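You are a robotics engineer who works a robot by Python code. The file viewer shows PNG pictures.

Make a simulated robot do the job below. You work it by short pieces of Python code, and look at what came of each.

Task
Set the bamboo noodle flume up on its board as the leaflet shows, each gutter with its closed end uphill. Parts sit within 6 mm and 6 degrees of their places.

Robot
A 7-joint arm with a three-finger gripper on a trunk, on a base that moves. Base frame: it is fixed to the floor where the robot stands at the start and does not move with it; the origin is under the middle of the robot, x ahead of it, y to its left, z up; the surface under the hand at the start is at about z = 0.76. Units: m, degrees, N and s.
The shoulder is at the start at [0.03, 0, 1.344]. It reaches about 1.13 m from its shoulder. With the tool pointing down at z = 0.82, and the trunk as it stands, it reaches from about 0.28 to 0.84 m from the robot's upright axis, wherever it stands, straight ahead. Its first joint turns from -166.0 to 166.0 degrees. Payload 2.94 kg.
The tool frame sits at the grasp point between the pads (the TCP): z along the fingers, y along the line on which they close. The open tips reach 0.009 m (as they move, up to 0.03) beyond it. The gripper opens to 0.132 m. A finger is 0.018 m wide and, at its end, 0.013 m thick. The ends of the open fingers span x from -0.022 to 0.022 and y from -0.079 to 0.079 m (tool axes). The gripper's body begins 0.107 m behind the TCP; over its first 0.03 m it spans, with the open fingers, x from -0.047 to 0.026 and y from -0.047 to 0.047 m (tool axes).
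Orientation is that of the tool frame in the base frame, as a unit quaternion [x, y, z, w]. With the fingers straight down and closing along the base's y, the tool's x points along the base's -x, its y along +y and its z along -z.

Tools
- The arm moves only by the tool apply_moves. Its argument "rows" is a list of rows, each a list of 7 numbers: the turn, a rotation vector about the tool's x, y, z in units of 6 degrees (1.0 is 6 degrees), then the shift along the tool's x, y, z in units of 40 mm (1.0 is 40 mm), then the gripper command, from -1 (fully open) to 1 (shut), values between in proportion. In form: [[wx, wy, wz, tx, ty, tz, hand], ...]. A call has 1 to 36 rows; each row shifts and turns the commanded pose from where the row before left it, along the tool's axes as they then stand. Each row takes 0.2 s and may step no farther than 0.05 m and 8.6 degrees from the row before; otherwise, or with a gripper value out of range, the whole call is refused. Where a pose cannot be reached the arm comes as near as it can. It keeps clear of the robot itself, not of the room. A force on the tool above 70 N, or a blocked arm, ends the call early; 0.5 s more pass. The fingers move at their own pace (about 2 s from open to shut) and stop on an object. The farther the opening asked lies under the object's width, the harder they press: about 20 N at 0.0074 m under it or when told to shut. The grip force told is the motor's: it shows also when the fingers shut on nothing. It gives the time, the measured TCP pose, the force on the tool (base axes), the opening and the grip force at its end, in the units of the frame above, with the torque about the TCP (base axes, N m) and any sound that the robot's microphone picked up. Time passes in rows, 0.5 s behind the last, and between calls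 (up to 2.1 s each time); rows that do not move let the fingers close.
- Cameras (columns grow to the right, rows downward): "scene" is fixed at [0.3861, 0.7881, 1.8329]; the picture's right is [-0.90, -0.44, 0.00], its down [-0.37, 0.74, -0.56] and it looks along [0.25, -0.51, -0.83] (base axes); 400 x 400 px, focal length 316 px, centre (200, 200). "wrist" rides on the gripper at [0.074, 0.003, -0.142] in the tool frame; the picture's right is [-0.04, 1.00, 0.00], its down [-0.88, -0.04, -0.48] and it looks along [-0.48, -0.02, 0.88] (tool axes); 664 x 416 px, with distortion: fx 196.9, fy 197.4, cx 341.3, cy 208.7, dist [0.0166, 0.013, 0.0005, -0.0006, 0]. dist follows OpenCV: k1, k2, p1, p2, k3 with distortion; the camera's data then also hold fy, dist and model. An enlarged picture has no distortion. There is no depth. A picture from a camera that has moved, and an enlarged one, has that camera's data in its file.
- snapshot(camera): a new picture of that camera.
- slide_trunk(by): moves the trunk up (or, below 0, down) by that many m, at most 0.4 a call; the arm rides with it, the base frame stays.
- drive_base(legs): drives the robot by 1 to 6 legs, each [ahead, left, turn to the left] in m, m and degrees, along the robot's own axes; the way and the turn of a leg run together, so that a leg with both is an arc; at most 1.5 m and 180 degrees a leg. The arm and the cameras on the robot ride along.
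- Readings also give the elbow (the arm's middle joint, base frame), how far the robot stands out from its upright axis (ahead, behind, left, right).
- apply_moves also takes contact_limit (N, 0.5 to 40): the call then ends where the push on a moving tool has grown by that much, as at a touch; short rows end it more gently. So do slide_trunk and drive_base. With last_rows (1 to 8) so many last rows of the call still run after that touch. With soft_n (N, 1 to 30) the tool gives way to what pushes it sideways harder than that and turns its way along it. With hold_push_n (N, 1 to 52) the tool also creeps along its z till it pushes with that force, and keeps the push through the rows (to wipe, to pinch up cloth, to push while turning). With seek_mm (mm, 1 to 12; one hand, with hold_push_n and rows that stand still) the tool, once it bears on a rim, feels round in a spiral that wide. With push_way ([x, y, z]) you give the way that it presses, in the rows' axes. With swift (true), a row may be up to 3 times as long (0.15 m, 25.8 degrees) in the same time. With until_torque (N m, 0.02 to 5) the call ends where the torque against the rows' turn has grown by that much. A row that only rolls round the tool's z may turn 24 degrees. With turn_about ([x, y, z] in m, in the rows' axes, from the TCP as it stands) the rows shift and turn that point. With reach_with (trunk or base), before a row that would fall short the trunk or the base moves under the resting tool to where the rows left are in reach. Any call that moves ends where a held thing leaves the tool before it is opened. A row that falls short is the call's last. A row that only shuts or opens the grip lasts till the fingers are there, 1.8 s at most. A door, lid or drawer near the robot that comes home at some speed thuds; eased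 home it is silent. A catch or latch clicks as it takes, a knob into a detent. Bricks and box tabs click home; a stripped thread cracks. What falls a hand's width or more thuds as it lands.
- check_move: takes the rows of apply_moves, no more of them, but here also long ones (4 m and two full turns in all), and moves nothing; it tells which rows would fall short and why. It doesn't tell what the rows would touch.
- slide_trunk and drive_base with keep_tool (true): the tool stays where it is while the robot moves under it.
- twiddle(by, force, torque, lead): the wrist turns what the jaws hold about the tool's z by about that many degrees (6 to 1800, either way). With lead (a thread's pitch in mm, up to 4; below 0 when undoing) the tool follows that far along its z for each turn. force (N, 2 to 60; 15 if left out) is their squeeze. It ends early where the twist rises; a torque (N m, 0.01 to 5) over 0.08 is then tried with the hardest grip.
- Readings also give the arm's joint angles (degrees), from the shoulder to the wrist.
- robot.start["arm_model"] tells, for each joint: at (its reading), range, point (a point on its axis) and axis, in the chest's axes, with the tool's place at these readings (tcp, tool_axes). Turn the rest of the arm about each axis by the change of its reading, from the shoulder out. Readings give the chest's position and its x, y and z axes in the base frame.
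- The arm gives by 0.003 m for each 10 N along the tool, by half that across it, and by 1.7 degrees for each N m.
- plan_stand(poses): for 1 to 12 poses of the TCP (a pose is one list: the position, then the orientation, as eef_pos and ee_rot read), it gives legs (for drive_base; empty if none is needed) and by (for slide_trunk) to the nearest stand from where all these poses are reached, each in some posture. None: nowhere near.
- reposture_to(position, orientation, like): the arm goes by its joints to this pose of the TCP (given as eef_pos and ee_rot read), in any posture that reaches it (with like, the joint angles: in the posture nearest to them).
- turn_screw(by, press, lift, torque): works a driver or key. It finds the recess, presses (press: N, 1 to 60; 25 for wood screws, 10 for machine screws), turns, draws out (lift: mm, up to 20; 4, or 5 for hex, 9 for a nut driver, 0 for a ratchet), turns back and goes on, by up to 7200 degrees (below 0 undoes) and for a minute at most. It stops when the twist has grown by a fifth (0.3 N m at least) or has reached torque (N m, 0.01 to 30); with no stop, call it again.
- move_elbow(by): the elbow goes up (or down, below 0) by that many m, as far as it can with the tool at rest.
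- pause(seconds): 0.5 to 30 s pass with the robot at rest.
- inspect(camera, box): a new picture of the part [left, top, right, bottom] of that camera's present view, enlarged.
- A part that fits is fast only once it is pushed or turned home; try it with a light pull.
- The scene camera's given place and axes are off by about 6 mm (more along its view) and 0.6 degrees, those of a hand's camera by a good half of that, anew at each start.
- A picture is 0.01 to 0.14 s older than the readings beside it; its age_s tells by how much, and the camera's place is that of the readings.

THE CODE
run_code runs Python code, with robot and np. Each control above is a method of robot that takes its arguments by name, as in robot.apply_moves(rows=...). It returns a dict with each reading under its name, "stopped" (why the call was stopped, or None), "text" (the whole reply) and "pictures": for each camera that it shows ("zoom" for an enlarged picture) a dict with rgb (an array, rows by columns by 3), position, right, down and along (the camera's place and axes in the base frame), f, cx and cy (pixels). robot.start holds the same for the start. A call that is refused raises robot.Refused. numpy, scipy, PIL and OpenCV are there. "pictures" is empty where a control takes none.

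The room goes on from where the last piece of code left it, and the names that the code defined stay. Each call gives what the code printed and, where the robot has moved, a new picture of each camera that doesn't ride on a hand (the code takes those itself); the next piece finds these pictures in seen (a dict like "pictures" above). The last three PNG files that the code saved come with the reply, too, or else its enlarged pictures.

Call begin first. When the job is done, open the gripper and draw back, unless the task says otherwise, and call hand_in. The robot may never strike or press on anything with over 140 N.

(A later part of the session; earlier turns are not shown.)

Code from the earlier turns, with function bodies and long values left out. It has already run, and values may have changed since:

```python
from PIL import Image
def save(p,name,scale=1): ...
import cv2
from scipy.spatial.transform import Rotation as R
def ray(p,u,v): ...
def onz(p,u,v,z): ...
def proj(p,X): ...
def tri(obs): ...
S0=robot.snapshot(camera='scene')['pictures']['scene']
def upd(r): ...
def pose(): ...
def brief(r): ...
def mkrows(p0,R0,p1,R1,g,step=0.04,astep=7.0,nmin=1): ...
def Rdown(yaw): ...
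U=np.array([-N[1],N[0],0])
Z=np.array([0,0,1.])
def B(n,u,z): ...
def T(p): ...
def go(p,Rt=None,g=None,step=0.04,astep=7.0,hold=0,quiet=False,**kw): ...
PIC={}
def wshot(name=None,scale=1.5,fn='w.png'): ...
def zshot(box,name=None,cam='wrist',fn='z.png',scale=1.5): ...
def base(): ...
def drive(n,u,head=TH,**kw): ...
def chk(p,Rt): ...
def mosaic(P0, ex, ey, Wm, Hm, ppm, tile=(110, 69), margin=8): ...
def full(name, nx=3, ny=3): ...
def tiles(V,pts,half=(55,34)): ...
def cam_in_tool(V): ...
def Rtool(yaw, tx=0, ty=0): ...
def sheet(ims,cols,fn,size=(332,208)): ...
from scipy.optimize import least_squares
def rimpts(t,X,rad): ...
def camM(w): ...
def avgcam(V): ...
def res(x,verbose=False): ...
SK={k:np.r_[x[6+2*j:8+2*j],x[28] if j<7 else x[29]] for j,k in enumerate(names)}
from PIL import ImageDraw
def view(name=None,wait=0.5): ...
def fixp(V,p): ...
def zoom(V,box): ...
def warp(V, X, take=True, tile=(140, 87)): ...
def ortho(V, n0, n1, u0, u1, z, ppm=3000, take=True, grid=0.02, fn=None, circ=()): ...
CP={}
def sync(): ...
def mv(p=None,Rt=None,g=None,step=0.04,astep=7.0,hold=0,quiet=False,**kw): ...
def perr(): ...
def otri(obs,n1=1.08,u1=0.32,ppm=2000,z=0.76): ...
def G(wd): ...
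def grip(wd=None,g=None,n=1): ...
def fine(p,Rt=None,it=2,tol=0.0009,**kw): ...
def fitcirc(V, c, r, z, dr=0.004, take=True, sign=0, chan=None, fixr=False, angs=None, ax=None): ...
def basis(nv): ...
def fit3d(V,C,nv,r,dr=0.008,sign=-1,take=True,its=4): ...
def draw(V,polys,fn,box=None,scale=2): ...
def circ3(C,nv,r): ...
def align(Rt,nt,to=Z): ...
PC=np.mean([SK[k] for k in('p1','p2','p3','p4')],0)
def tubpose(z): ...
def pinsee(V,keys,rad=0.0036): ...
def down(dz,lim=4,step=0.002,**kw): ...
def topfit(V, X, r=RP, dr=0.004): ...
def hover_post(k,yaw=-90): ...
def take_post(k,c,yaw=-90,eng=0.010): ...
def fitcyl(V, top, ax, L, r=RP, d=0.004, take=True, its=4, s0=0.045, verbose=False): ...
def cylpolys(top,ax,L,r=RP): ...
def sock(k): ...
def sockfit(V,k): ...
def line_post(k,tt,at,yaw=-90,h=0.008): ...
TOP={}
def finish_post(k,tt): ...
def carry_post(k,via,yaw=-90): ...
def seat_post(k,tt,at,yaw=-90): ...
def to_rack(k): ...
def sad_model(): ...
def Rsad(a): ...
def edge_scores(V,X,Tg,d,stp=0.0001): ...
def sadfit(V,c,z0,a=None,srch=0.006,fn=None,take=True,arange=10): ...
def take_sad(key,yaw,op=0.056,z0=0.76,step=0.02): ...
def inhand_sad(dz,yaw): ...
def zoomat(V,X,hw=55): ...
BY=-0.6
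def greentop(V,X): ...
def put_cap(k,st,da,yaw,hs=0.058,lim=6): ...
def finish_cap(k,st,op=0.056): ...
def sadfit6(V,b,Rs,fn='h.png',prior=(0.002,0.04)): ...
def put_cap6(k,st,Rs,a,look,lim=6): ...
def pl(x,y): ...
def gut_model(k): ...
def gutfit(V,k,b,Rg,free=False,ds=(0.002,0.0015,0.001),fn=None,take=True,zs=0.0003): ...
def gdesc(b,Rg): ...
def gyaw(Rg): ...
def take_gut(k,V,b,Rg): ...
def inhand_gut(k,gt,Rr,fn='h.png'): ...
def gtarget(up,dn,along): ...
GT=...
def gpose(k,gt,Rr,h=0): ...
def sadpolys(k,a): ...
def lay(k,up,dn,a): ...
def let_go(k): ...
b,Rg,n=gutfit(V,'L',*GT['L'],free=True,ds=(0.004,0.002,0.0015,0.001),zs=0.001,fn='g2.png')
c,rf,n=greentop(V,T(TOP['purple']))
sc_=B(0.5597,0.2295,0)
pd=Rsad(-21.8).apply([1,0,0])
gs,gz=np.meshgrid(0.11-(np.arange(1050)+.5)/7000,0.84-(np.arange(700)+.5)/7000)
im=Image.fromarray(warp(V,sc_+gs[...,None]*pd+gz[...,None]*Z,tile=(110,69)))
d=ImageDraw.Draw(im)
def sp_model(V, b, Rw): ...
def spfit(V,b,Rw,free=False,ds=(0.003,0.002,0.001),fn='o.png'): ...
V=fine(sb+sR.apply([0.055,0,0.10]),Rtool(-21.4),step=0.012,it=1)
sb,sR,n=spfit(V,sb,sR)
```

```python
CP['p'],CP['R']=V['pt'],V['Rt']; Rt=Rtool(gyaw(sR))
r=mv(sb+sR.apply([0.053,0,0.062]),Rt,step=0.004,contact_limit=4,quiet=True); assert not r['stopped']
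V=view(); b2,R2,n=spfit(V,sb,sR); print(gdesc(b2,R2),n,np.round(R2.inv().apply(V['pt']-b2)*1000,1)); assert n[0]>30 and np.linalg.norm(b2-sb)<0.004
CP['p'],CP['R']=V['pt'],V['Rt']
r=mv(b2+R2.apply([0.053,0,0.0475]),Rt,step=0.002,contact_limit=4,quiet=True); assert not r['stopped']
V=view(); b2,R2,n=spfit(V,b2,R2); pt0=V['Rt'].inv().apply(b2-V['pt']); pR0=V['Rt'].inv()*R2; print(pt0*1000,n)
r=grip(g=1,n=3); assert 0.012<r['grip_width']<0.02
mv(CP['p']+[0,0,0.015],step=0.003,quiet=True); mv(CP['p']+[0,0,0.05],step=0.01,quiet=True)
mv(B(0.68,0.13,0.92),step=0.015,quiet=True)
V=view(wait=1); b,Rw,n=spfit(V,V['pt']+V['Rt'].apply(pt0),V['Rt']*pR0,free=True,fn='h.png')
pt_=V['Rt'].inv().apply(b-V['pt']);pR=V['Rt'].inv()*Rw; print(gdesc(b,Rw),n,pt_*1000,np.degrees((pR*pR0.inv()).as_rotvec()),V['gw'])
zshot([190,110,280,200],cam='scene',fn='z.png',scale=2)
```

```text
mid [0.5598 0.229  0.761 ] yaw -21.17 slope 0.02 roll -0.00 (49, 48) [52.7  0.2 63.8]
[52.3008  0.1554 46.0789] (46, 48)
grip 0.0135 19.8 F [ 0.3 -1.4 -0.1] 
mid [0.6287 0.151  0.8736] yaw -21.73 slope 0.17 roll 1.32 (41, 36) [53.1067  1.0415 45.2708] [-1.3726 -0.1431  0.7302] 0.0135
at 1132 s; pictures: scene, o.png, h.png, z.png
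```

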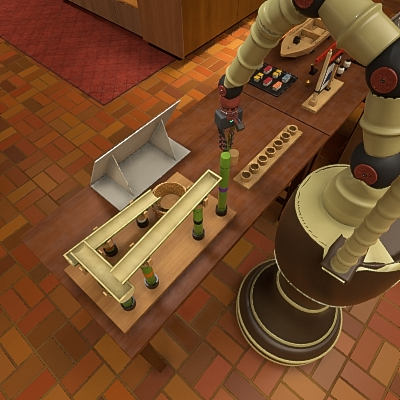

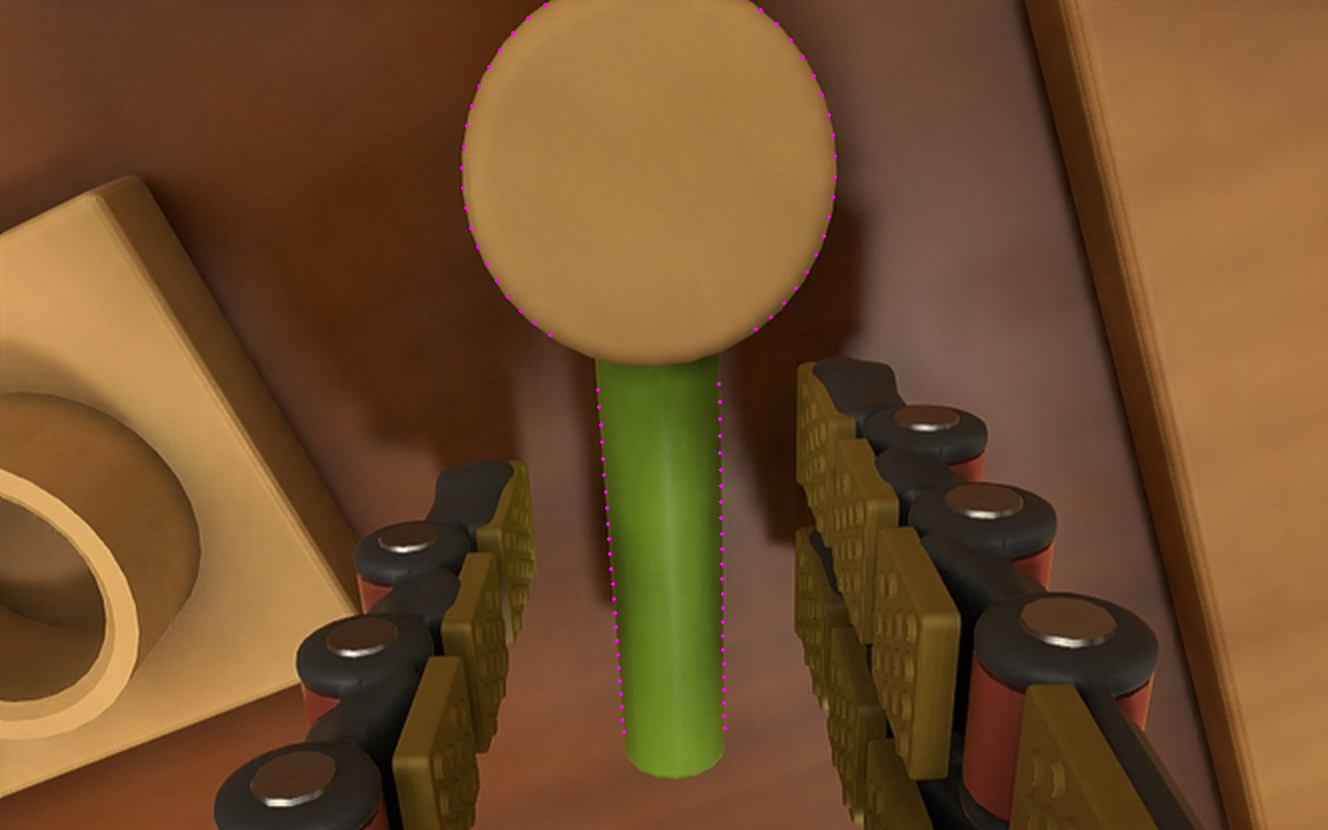

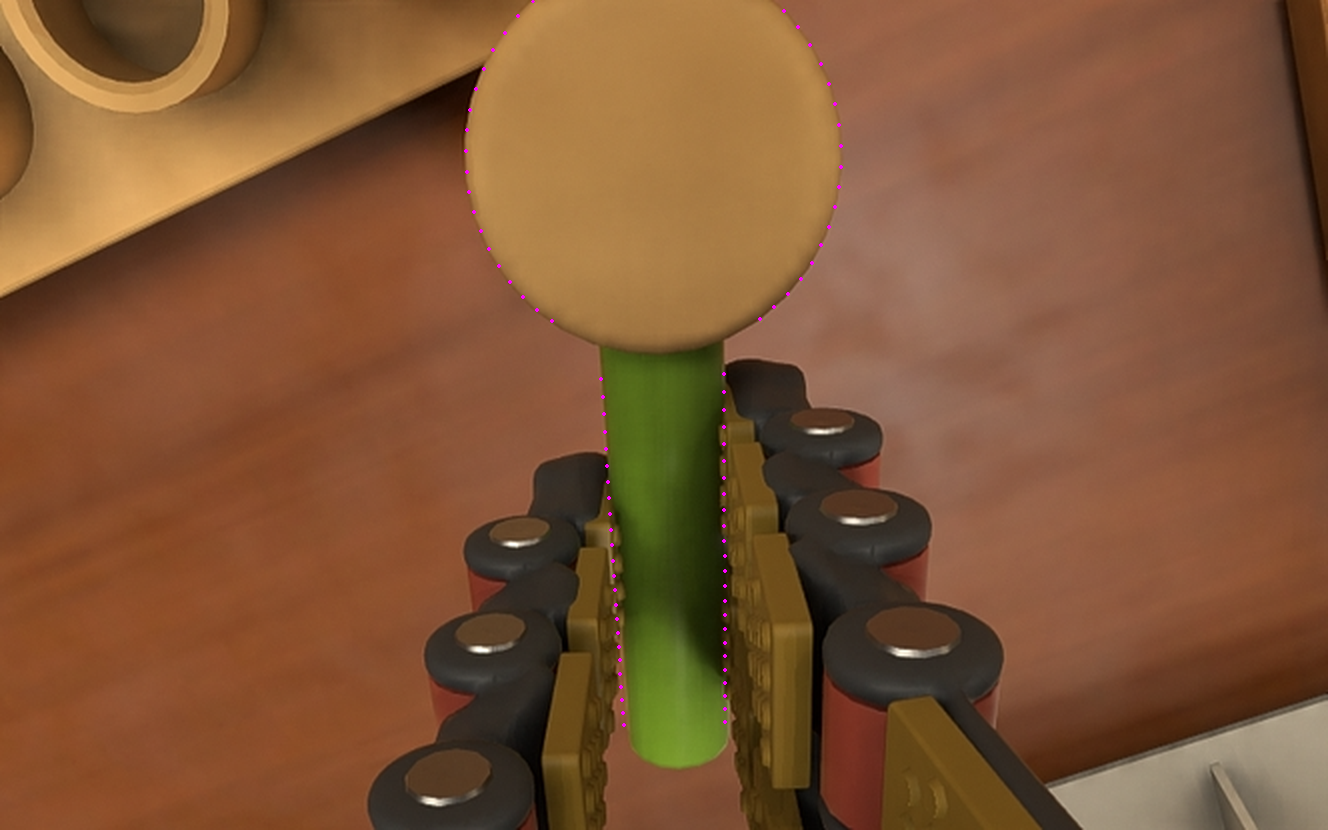

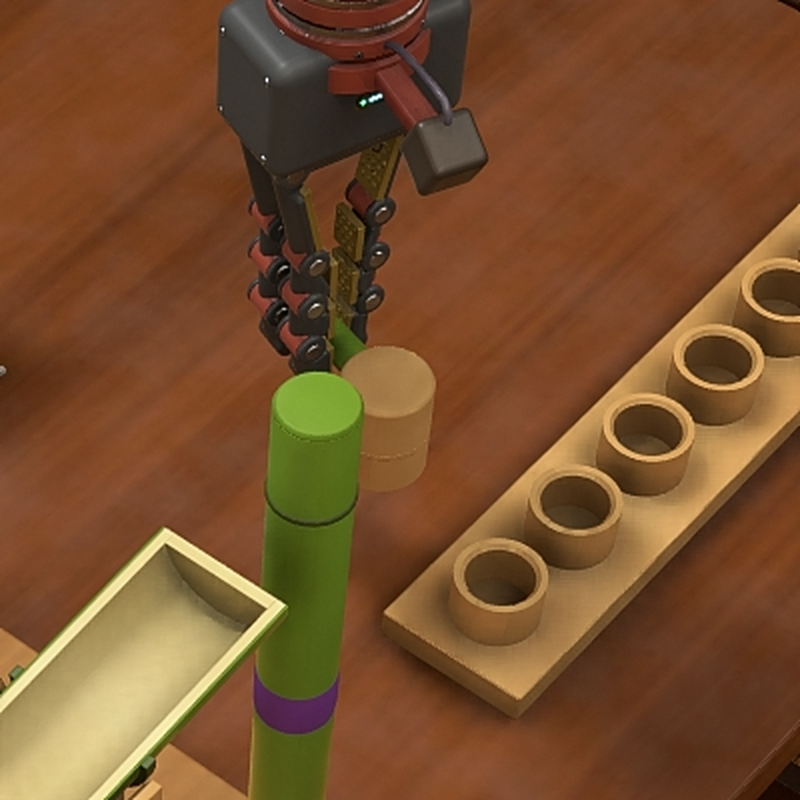

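```python
pt_=np.array([0.0530,0.0005,0.0453]); pR=pR0
Rt=Rsad(90+BY)*pR.inv(); X=T(TOP['purple']); X[2]=1.103; X[:2]=(0.5486,0.3193)
mv(B(0.69,0.15,1.19),step=0.02,quiet=True)
mv(B(0.66,0.30,1.19),Rt,step=0.02,astep=5,quiet=True)
V=fine(B(*X)+[0,0,0.022]+0.05*U-Rt.apply(pt_),Rt,step=0.015,it=0)
b,Rw,n=spfit(V,V['pt']+V['Rt'].apply(pt_),V['Rt']*pR,fn=None); print('in hand',V['Rt'].inv().apply(b-V['pt'])*1000,n)
c,rf,n=greentop(V,X); print('top',c,round(rf,4),n,'vs socket',np.round((c-T(SK['purple'])[:2])*1000,1)); assert n>40 and np.linalg.norm(c-X[:2])<0.005
ortho(V,0.51,0.59,0.28,0.40,X[2]-0.0015,6000,fn='o.png',circ=[(*c,rf)],grid=0)
CP['p'],CP['R']=V['pt'],V['Rt']
V=fine(B(*c,X[2]+0.007)-Rt.apply(pt_),Rt,step=0.01,it=2)
zshot([195,130,255,190],cam='scene',fn='z.png',scale=2)
```

```text
fine [0.5481 0.4253 1.1681] err [-1.4  3.1 -2.3] [-0.35 -0.09  0.29] F [-0.2  0.5 -0.8] w 0.0135 J [-30 -10  30 108   0  52 -59]
in hand [53.0842  0.0852 45.2505] (42, 34)
top [0.5496 0.3195] 0.016 65 vs socket [0.3 0.6]
fine [0.5499 0.3719 1.1548] err [-0.6 -0.5 -0.6] [ 0.04 -0.31 -0.23] F [-0.1 -0.4 -0.8] w 0.0135 J [-23 -13  31 112   0  49 -66]
at 1149 s; pictures: scene, o.png, z.png
```

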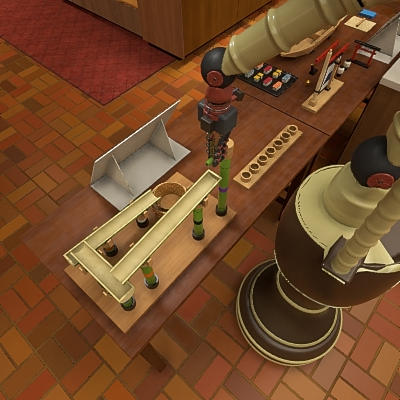

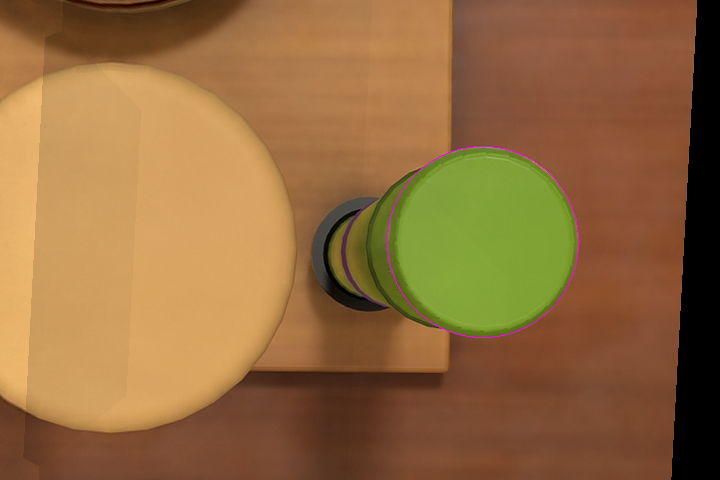

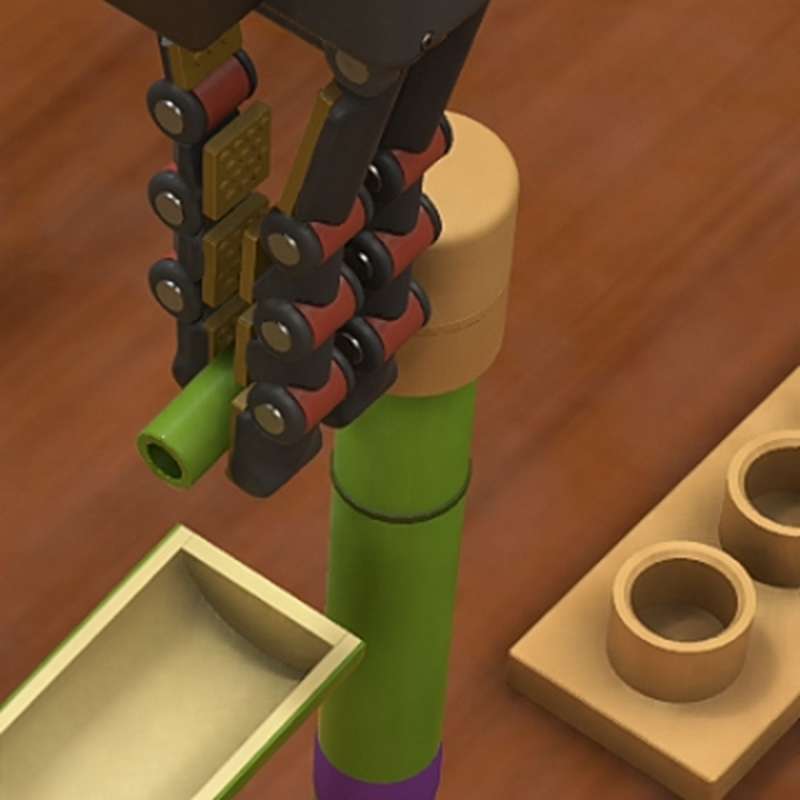

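```python
V,t=down(0.031,lim=3,step=0.0012)
b,Rw,n=spfit(V,V['pt']+V['Rt'].apply(pt_),V['Rt']*pR,free=True,fn='h.png'); print(gdesc(b,Rw),n,'depth',round(X[2]-b[2],4),'by pose',round(X[2]-(V['pt']+V['Rt'].apply(pt_))[2],4))
zshot([195,130,255,190],cam='scene',fn='z.png',scale=2)
```

```text
down [0.5507 0.3701 1.133 ] F [-0.6 -0.4  0.7] Tq [-0.01  0.01  0.01] w 0.0135 stopped in row 21: the force on the tool
mid [0.5507 0.3176 1.087 ] yaw 89.24 slope 0.77 roll -1.09 (42, 35) depth 0.016 by pose 0.0155
at 1154 s; pictures: scene, h.png, z.png
```

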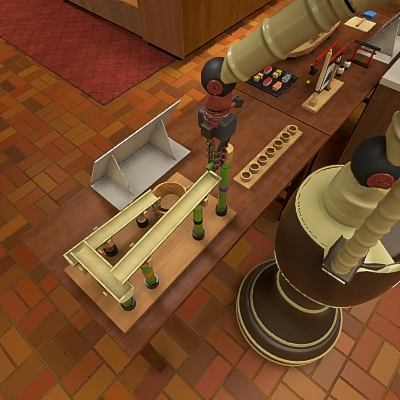

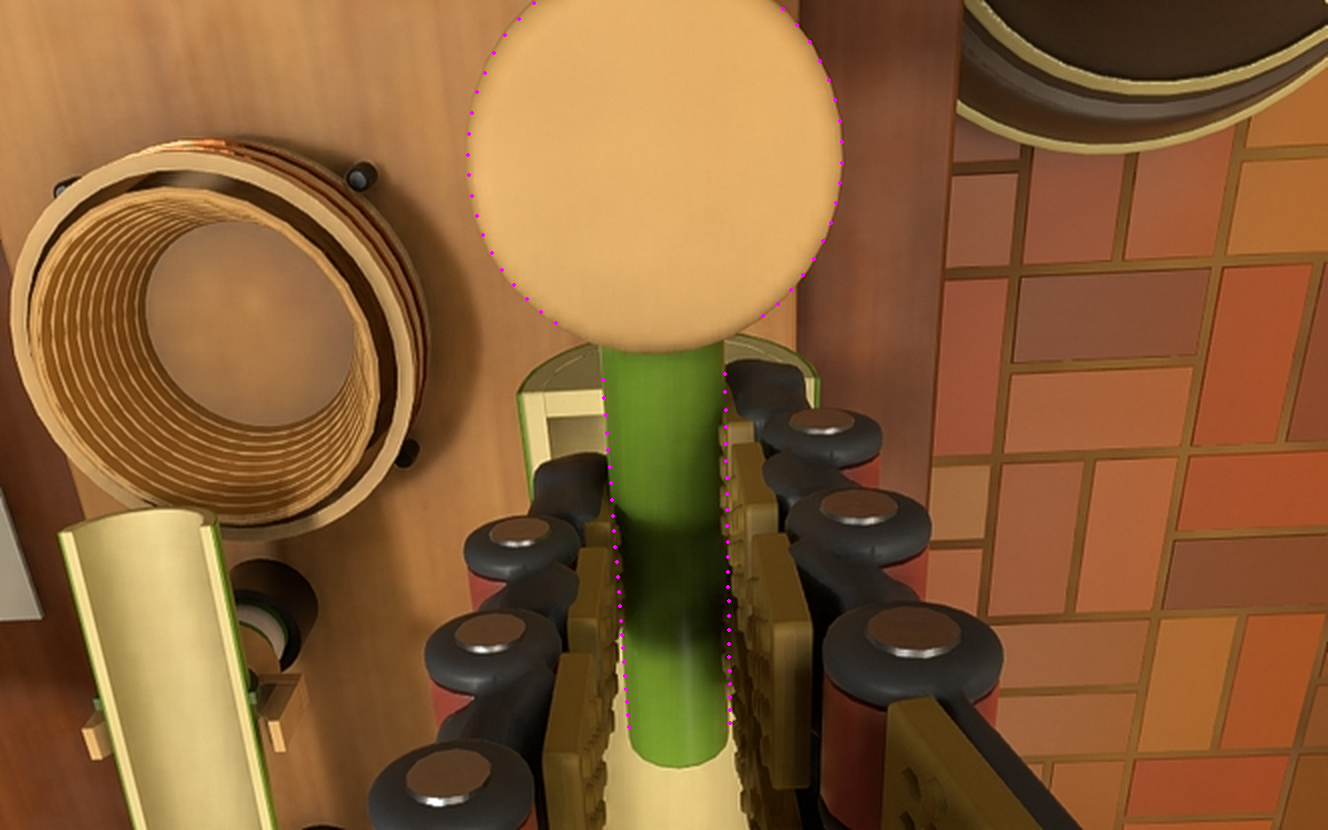

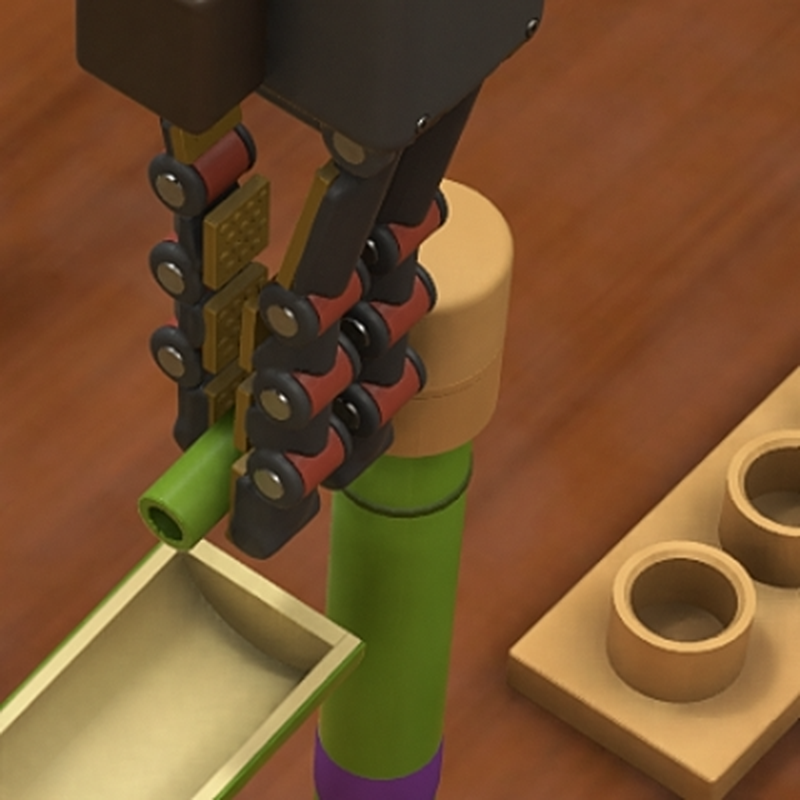

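```python
mv(B(0.5496,0.3192,1.0885)-Rt.apply(pt_),Rt,hold=1,quiet=True); V=view(); CP['p'],CP['R']=V['pt'],V['Rt']; print(T(V['pt']),V['F'])
V,t=down(0.009,lim=4.5,step=0.0007)
b,Rw,n=spfit(V,V['pt']+V['Rt'].apply(pt_),V['Rt']*pR,free=True,fn=None); print(gdesc(b,Rw),n,'depth',round(X[2]-b[2],4),'by pose',round(X[2]-(V['pt']+V['Rt'].apply(pt_))[2],4))
zshot([195,130,255,190],cam='scene',fn='z.png',scale=2)
```

```text
[0.5501 0.3735 1.1331] [0.6 0.2 0.1]
down [0.5504 0.3726 1.1324] F [-0.2 -0.7 -0.4] Tq [0.01 0.03 0.  ] w 0.0135 stopped in row 7: the force on the tool 
mid [0.5511 0.3201 1.0873] yaw 89.95 slope 0.57 roll -1.32 (43, 32) depth 0.0157 by pose 0.0158
at 1158 s; pictures: scene, z.png
```

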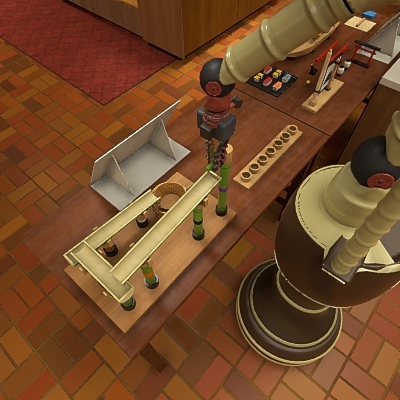

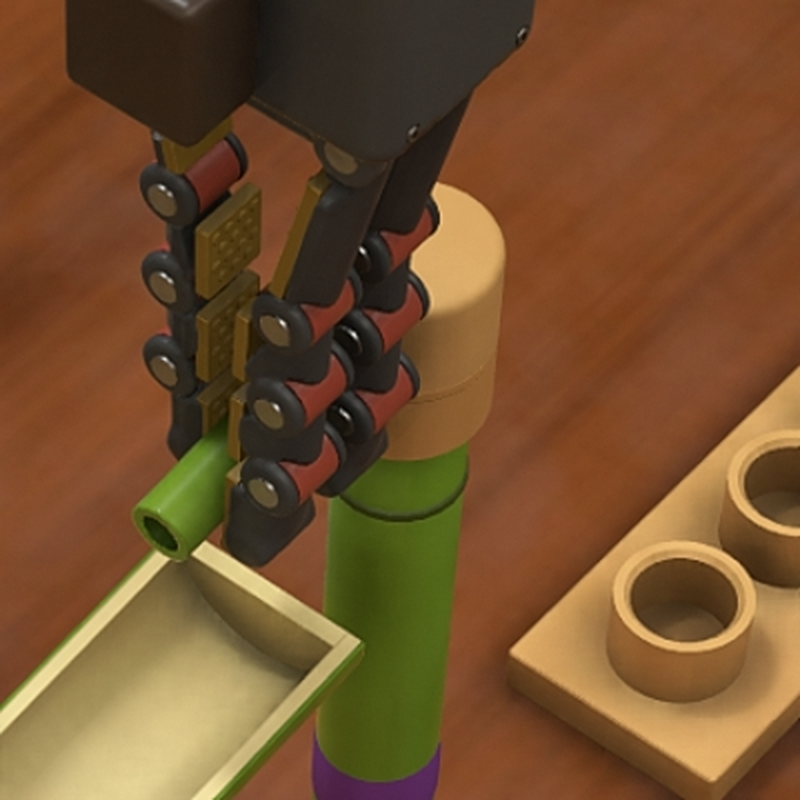

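```python
grip(0.04,n=2); z1=zshot([205,140,245,180],cam='scene',fn=None)
mv(CP['p']+[0,0,0.06],step=0.008,quiet=True); V=view()
b,Rw,n=spfit(V,B(0.550,0.3195,1.086),Rsad(90+BY),fn=None); print(gdesc(b,Rw),n)
mv(B(0.55,0.3195,1.24),Rtool(90+BY),g=G(0.058),step=0.015,quiet=True)
z2=zshot([205,140,245,180],cam='scene',fn=None)
V=fine(B(*T(b)[:2],1.18),Rtool(90+BY),step=0.012,it=1)
b,Rw,n=spfit(V,b,Rw,fn='o.png'); print(gdesc(b,Rw),n)
Image.fromarray(np.hstack([z1['rgb'],z2['rgb']])).resize((1600,800),Image.LANCZOS).save('z.png')
```

```text
grip 0.0398 0.1 F [0.9 0.6 0.4] 
mid [0.5488 0.3197 1.0858] yaw 89.10 slope -0.01 roll -0.00 (48, 48)
fine [0.5494 0.3189 1.1817] err [ 0.6 -0.8  1.7] [ 0.1   0.05 -0.07] F [-0.   0.5  0. ] w 0.0577 J [-16 -16  29 114   0  53 -73]
mid [0.5498 0.3196 1.086 ] yaw 89.36 slope -0.00 roll 0.00 (44, 48)
at 1166 s; pictures: scene, o.png, z.png
```

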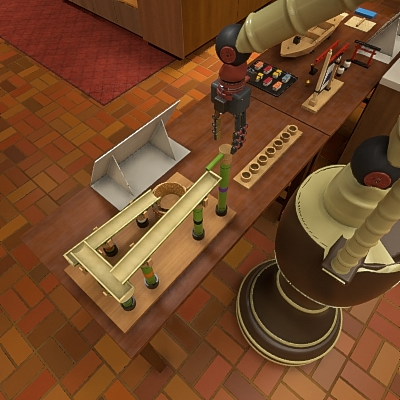

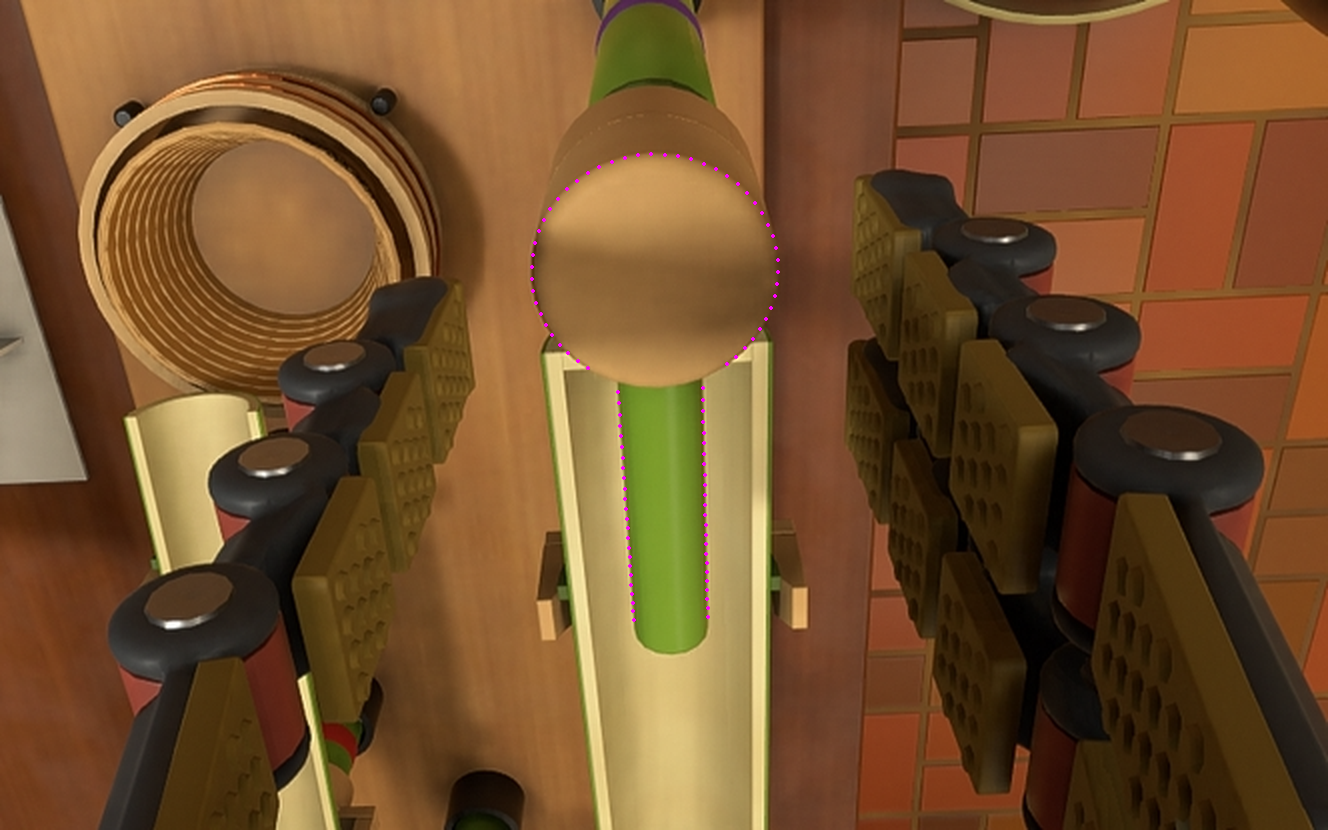

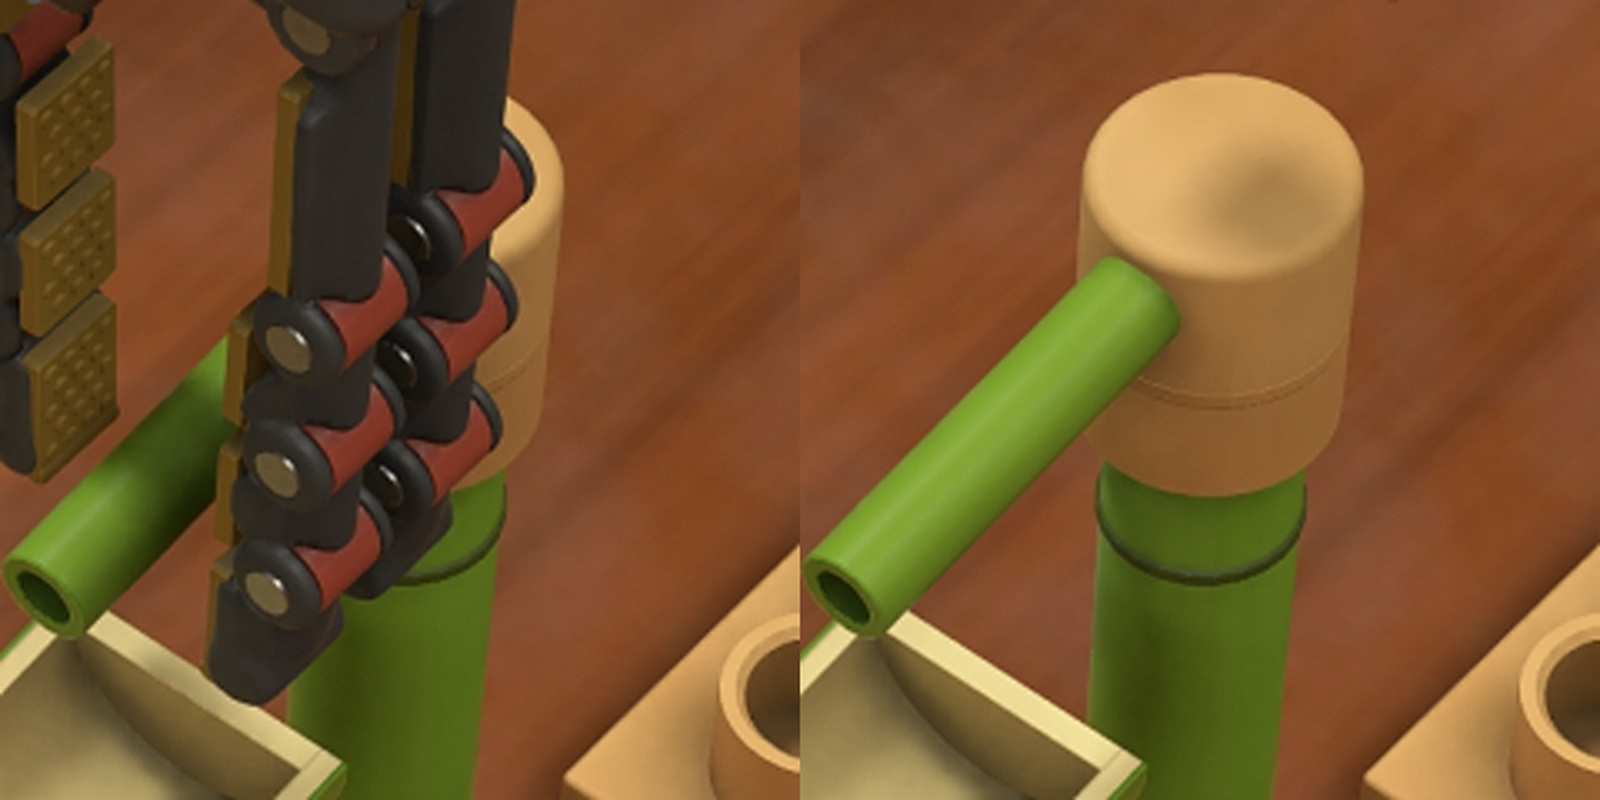

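```python
CP['p'],CP['R']=V['pt'],V['Rt']
r=mv(B(*T(b)[:2],1.136),Rtool(90+BY),step=0.004,contact_limit=4,quiet=True); assert not r['stopped']
V=view(); b2,R2,n=spfit(V,b,Rw,fn=None); e=(b2-V['pt'])*[1,1,0]; print('rel',T(e)*1000,n,T(V['pt']))
if np.linalg.norm(e)>0.0008: mv(CP['p']+e,hold=1,quiet=True)
r=grip(g=1,n=3); V=view(); CP['p'],CP['R']=V['pt'],V['Rt']; print(T(V['pt']))
V,t=down(0.009,lim=10,step=0.0008)
grip(0.058,n=2); mv(CP['p']+[0,0,0.045],step=0.006,quiet=True); V=view()
b,Rw,n=spfit(V,b,Rw,fn=None); print(gdesc(b,Rw),n)
mv(B(0.55,0.3195,1.25),step=0.015,quiet=True)
z3=zshot([205,140,245,180],cam='scene',fn=None)
Image.fromarray(np.hstack([z2['rgb'],z3['rgb']])).resize((1600,800),Image.LANCZOS).save('z.png')
```

```text
rel [-0.0806 -0.7716 -0.    ] (48, 48) [0.5496 0.3199 1.1353]
grip 0.0413 20.2 F [ 0.7  0.5 -0.9] 
[0.5487 0.3206 1.135 ]
down [0.549  0.3206 1.1349] F [-0.7 -0.1  1.8] Tq [-0.01  0.03 -0.02] w 0.0413 stopped in row 9: the force on the tool 
grip 0.0576 0.0 F [-0.2 -0.6 -0.2] 
mid [0.5498 0.3192 1.086 ] yaw 88.38 slope -0.01 roll 0.01 (46, 48)
at 1179 s; pictures: scene, z.png
```

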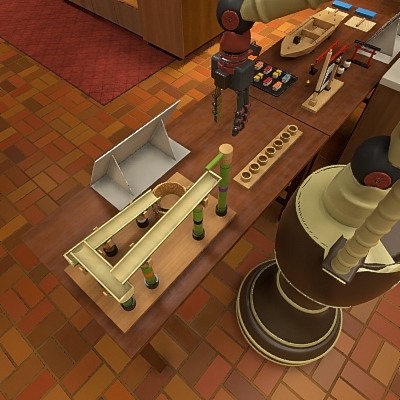

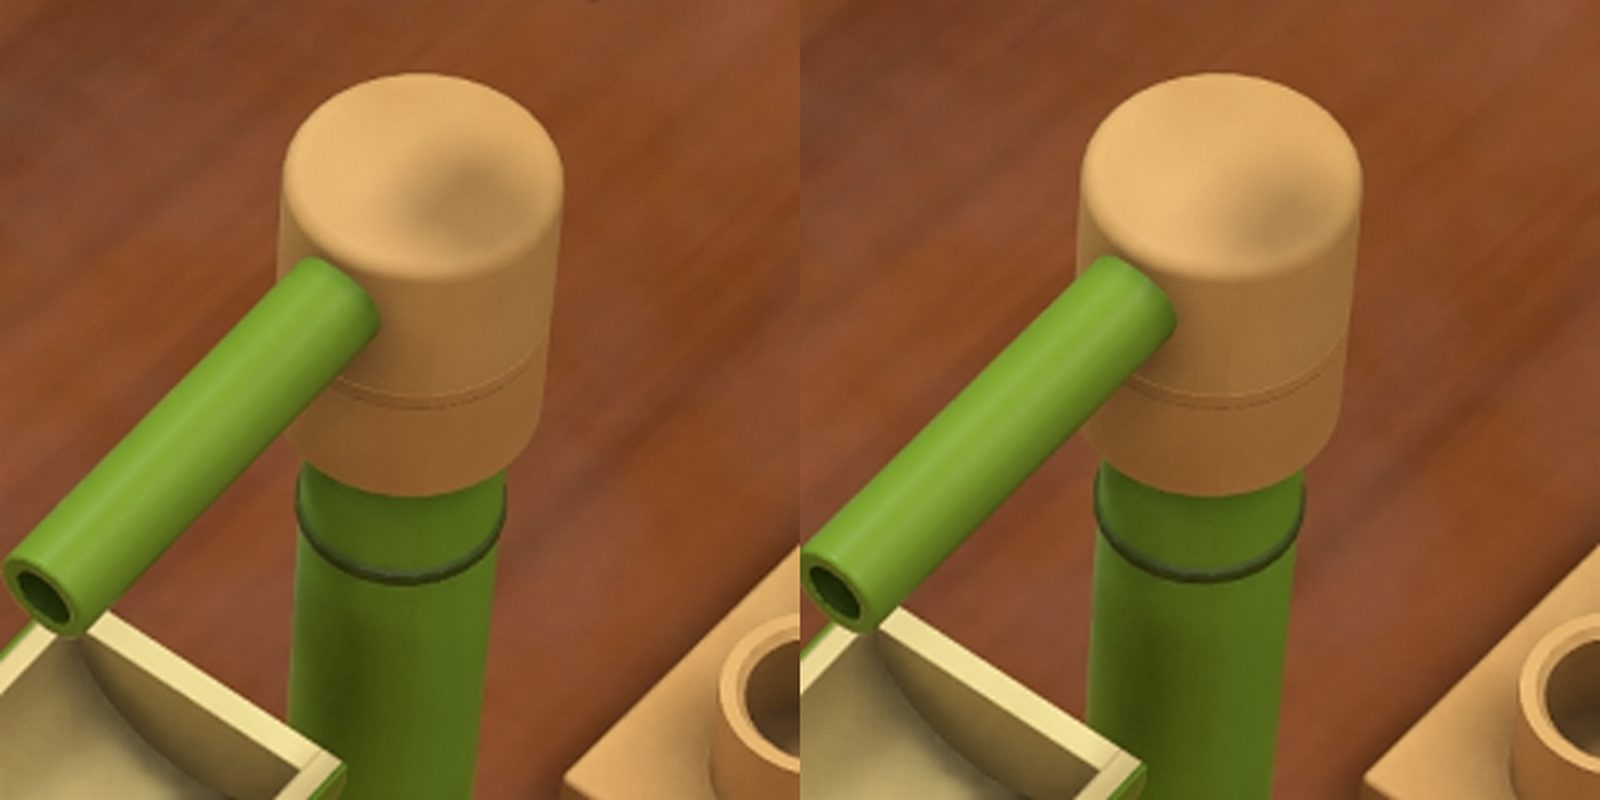

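```python
mv(B(0.62,0.45,1.28),Rtool(0),g=-1,quiet=True)
mv(B(0.68,0.58,1.30),Rtool(0),quiet=True); V=view('fin')
ortho(V,0.46,0.84,0.25,0.89,0.95,2400,fn='o1.png',grid=0)
for k in 'MSL':
    b,Rg,n=gutfit(V,k,*GT[k],free=True,ds=(0.003,0.002,0.0015,0.001),zs=0.0005,take=False); print(k,gdesc(b,Rg),n,'off',np.round(T(b-GT[k][0])*1000,1))
mv(B(0.76,0.40,1.20),Rtool(0),step=0.03,quiet=True); V=view()
c,rf,n=fitcirc(V,T(PC),0.075,0.832,sign=-1); print('tub',np.round((c-T(PC)[:2])*1000,1),rf,n)
c,rf,n=fitcirc(V,(0.7235,0.419),0.0633,0.8445,dr=0.0025,sign=-1); print('basket',np.round((c-T(PC)[:2])*1000,1),rf,n)
ortho(V,0.63,0.82,0.32,0.58,0.8445,4000,fn='o2.png',grid=0,circ=[(*c,rf)])
mv(B(0.70,0.25,1.26),Rtool(0),step=0.03,quiet=True)
mv(B(0.50,-0.05,1.26),Rtool(0),step=0.03,quiet=True)
zshot([55,135,255,340],cam='scene',fn='z.png',scale=2.5)
```

```text
M mid [0.7468 0.6244 0.9042] yaw 89.53 slope 6.12 roll -0.17 (198, 46) off [-0.5 -0.2  1.4]
S mid [0.619  0.7919 0.9712] yaw 178.83 slope 5.72 roll 0.14 (119, 49) off [-0.5  0.3  0.9]
L mid [0.5524 0.5784 1.0374] yaw -90.34 slope 6.01 roll -0.01 (241, 43) off [1.1 3.1 2.1]
tub [-0.8 -0. ] 0.07502704980816063 104
basket [-3.  -2.1] 0.06336991993949859 106
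at 1192 s; pictures: scene, o1.png, o2.png, z.png
```

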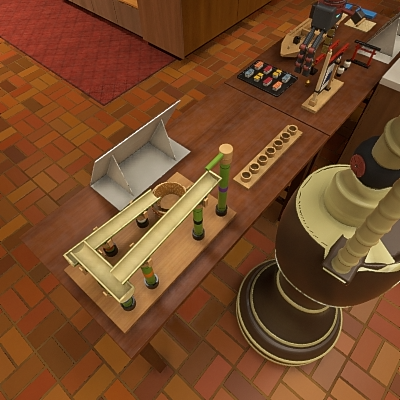

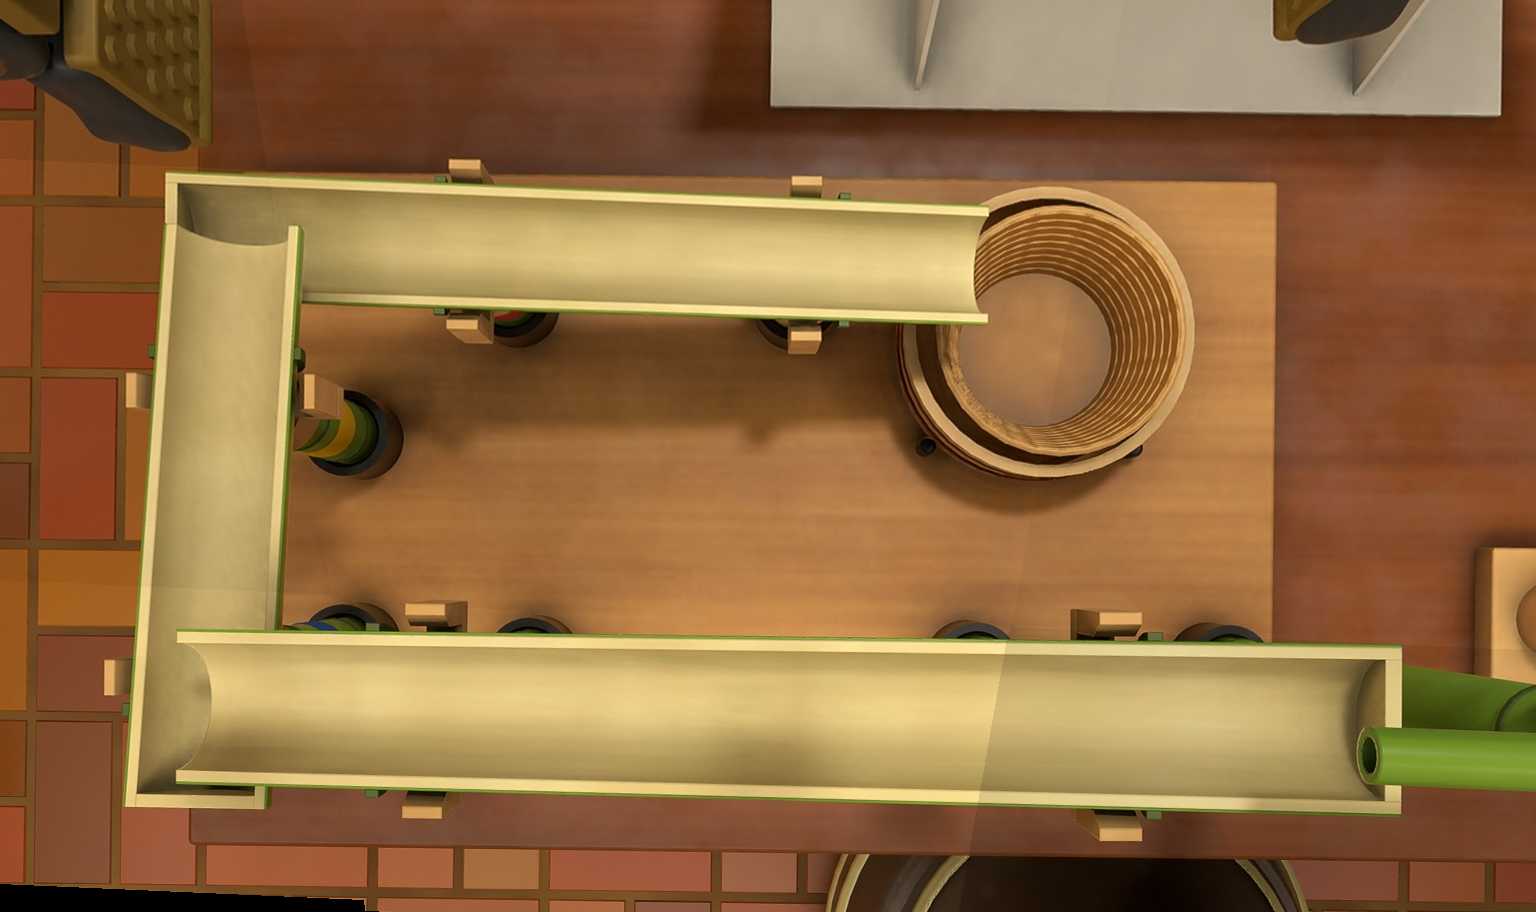

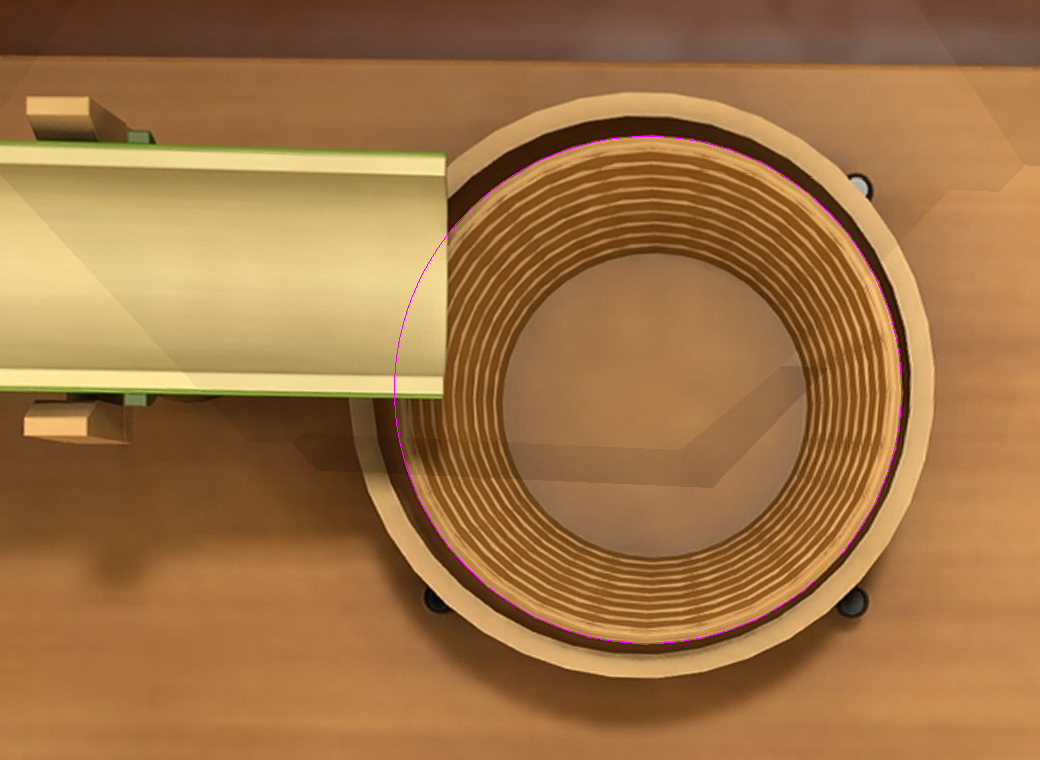

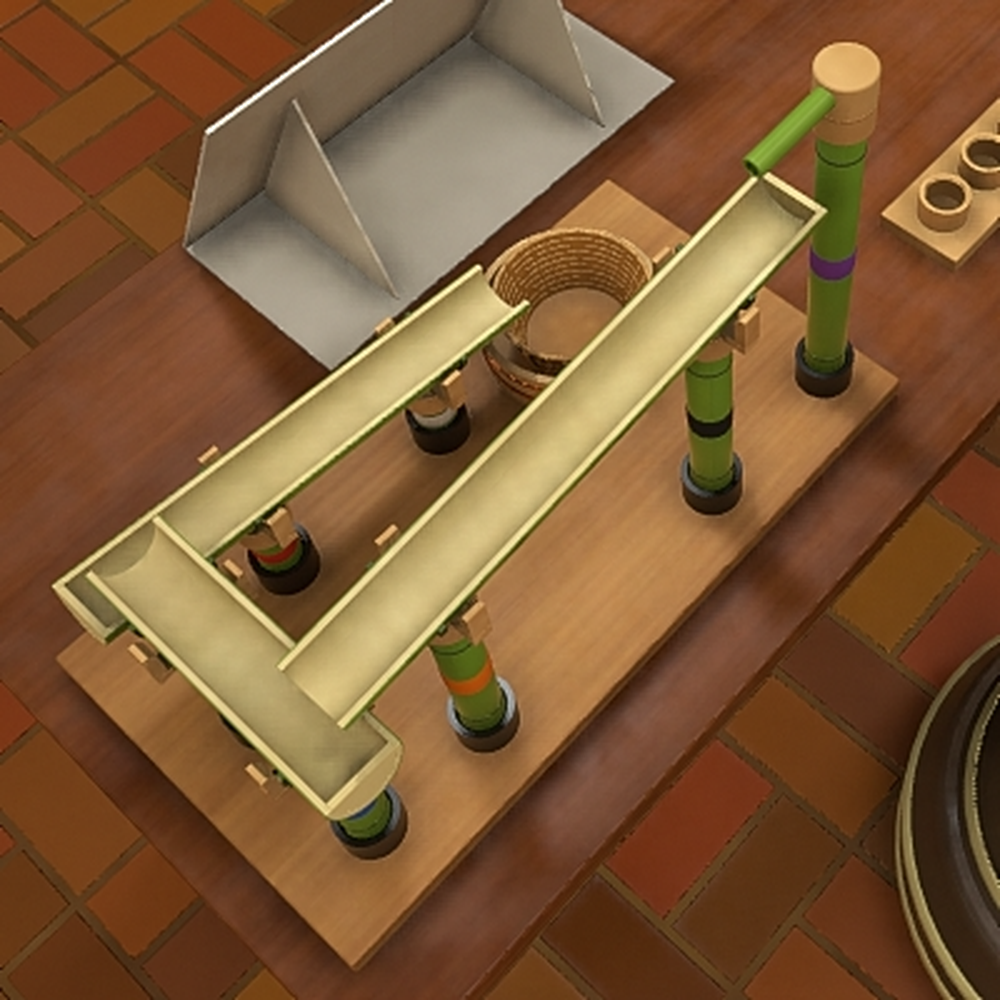

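```python
mv(B(0.45,-0.12,1.30),Rtool(0),step=0.03,quiet=True)
a=robot.inspect(camera='scene',box=[55,135,255,340])['pictures']['zoom']['rgb']
r=upd(robot.pause(seconds=10)); print(r['grip_width'],T(r['eef_pos']))
b_=robot.inspect(camera='scene',box=[55,135,255,340])['pictures']['zoom']['rgb']
d=np.abs(cv2.GaussianBlur(a,(0,0),1).astype(int)-cv2.GaussianBlur(b_,(0,0),1)).max(2); print('changed px',(d>25).sum(),d.max())
S2=robot.snapshot(camera='scene')['pictures']['scene']
Image.fromarray(np.hstack([S0['rgb'],S2['rgb']])).resize((1600,800),Image.LANCZOS).save('d.png')
```

```text
0.1322 [ 0.4495 -0.1224  1.2969]
changed px 2 29
at 1204 s; pictures: scene, d.png
```

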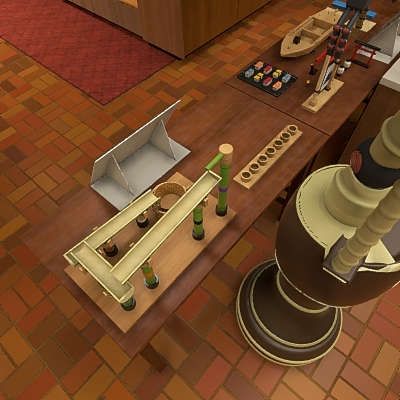

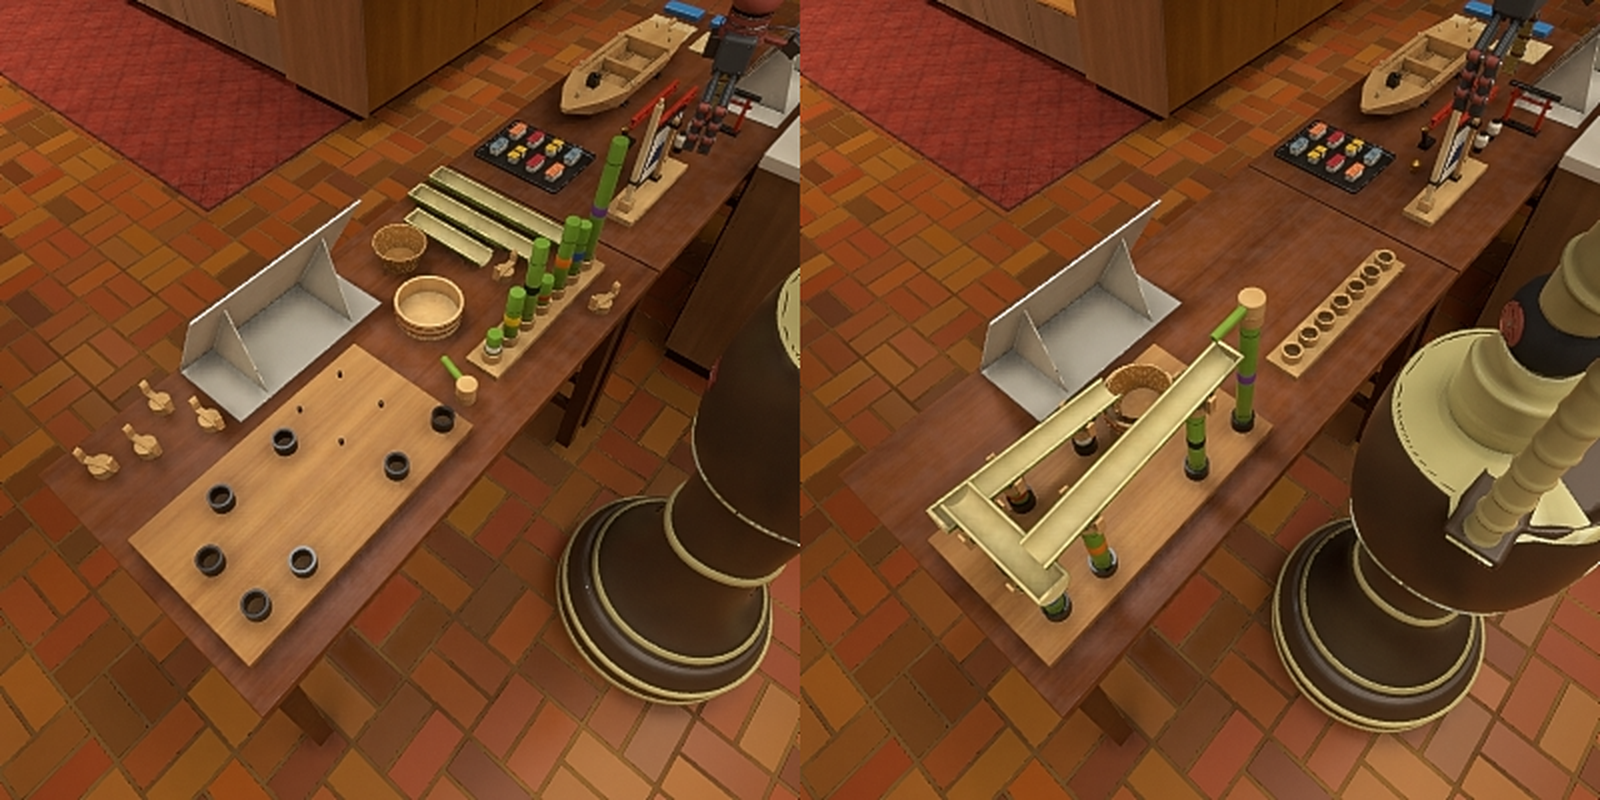

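Request:
hand_in()

```text
Handed in.
```

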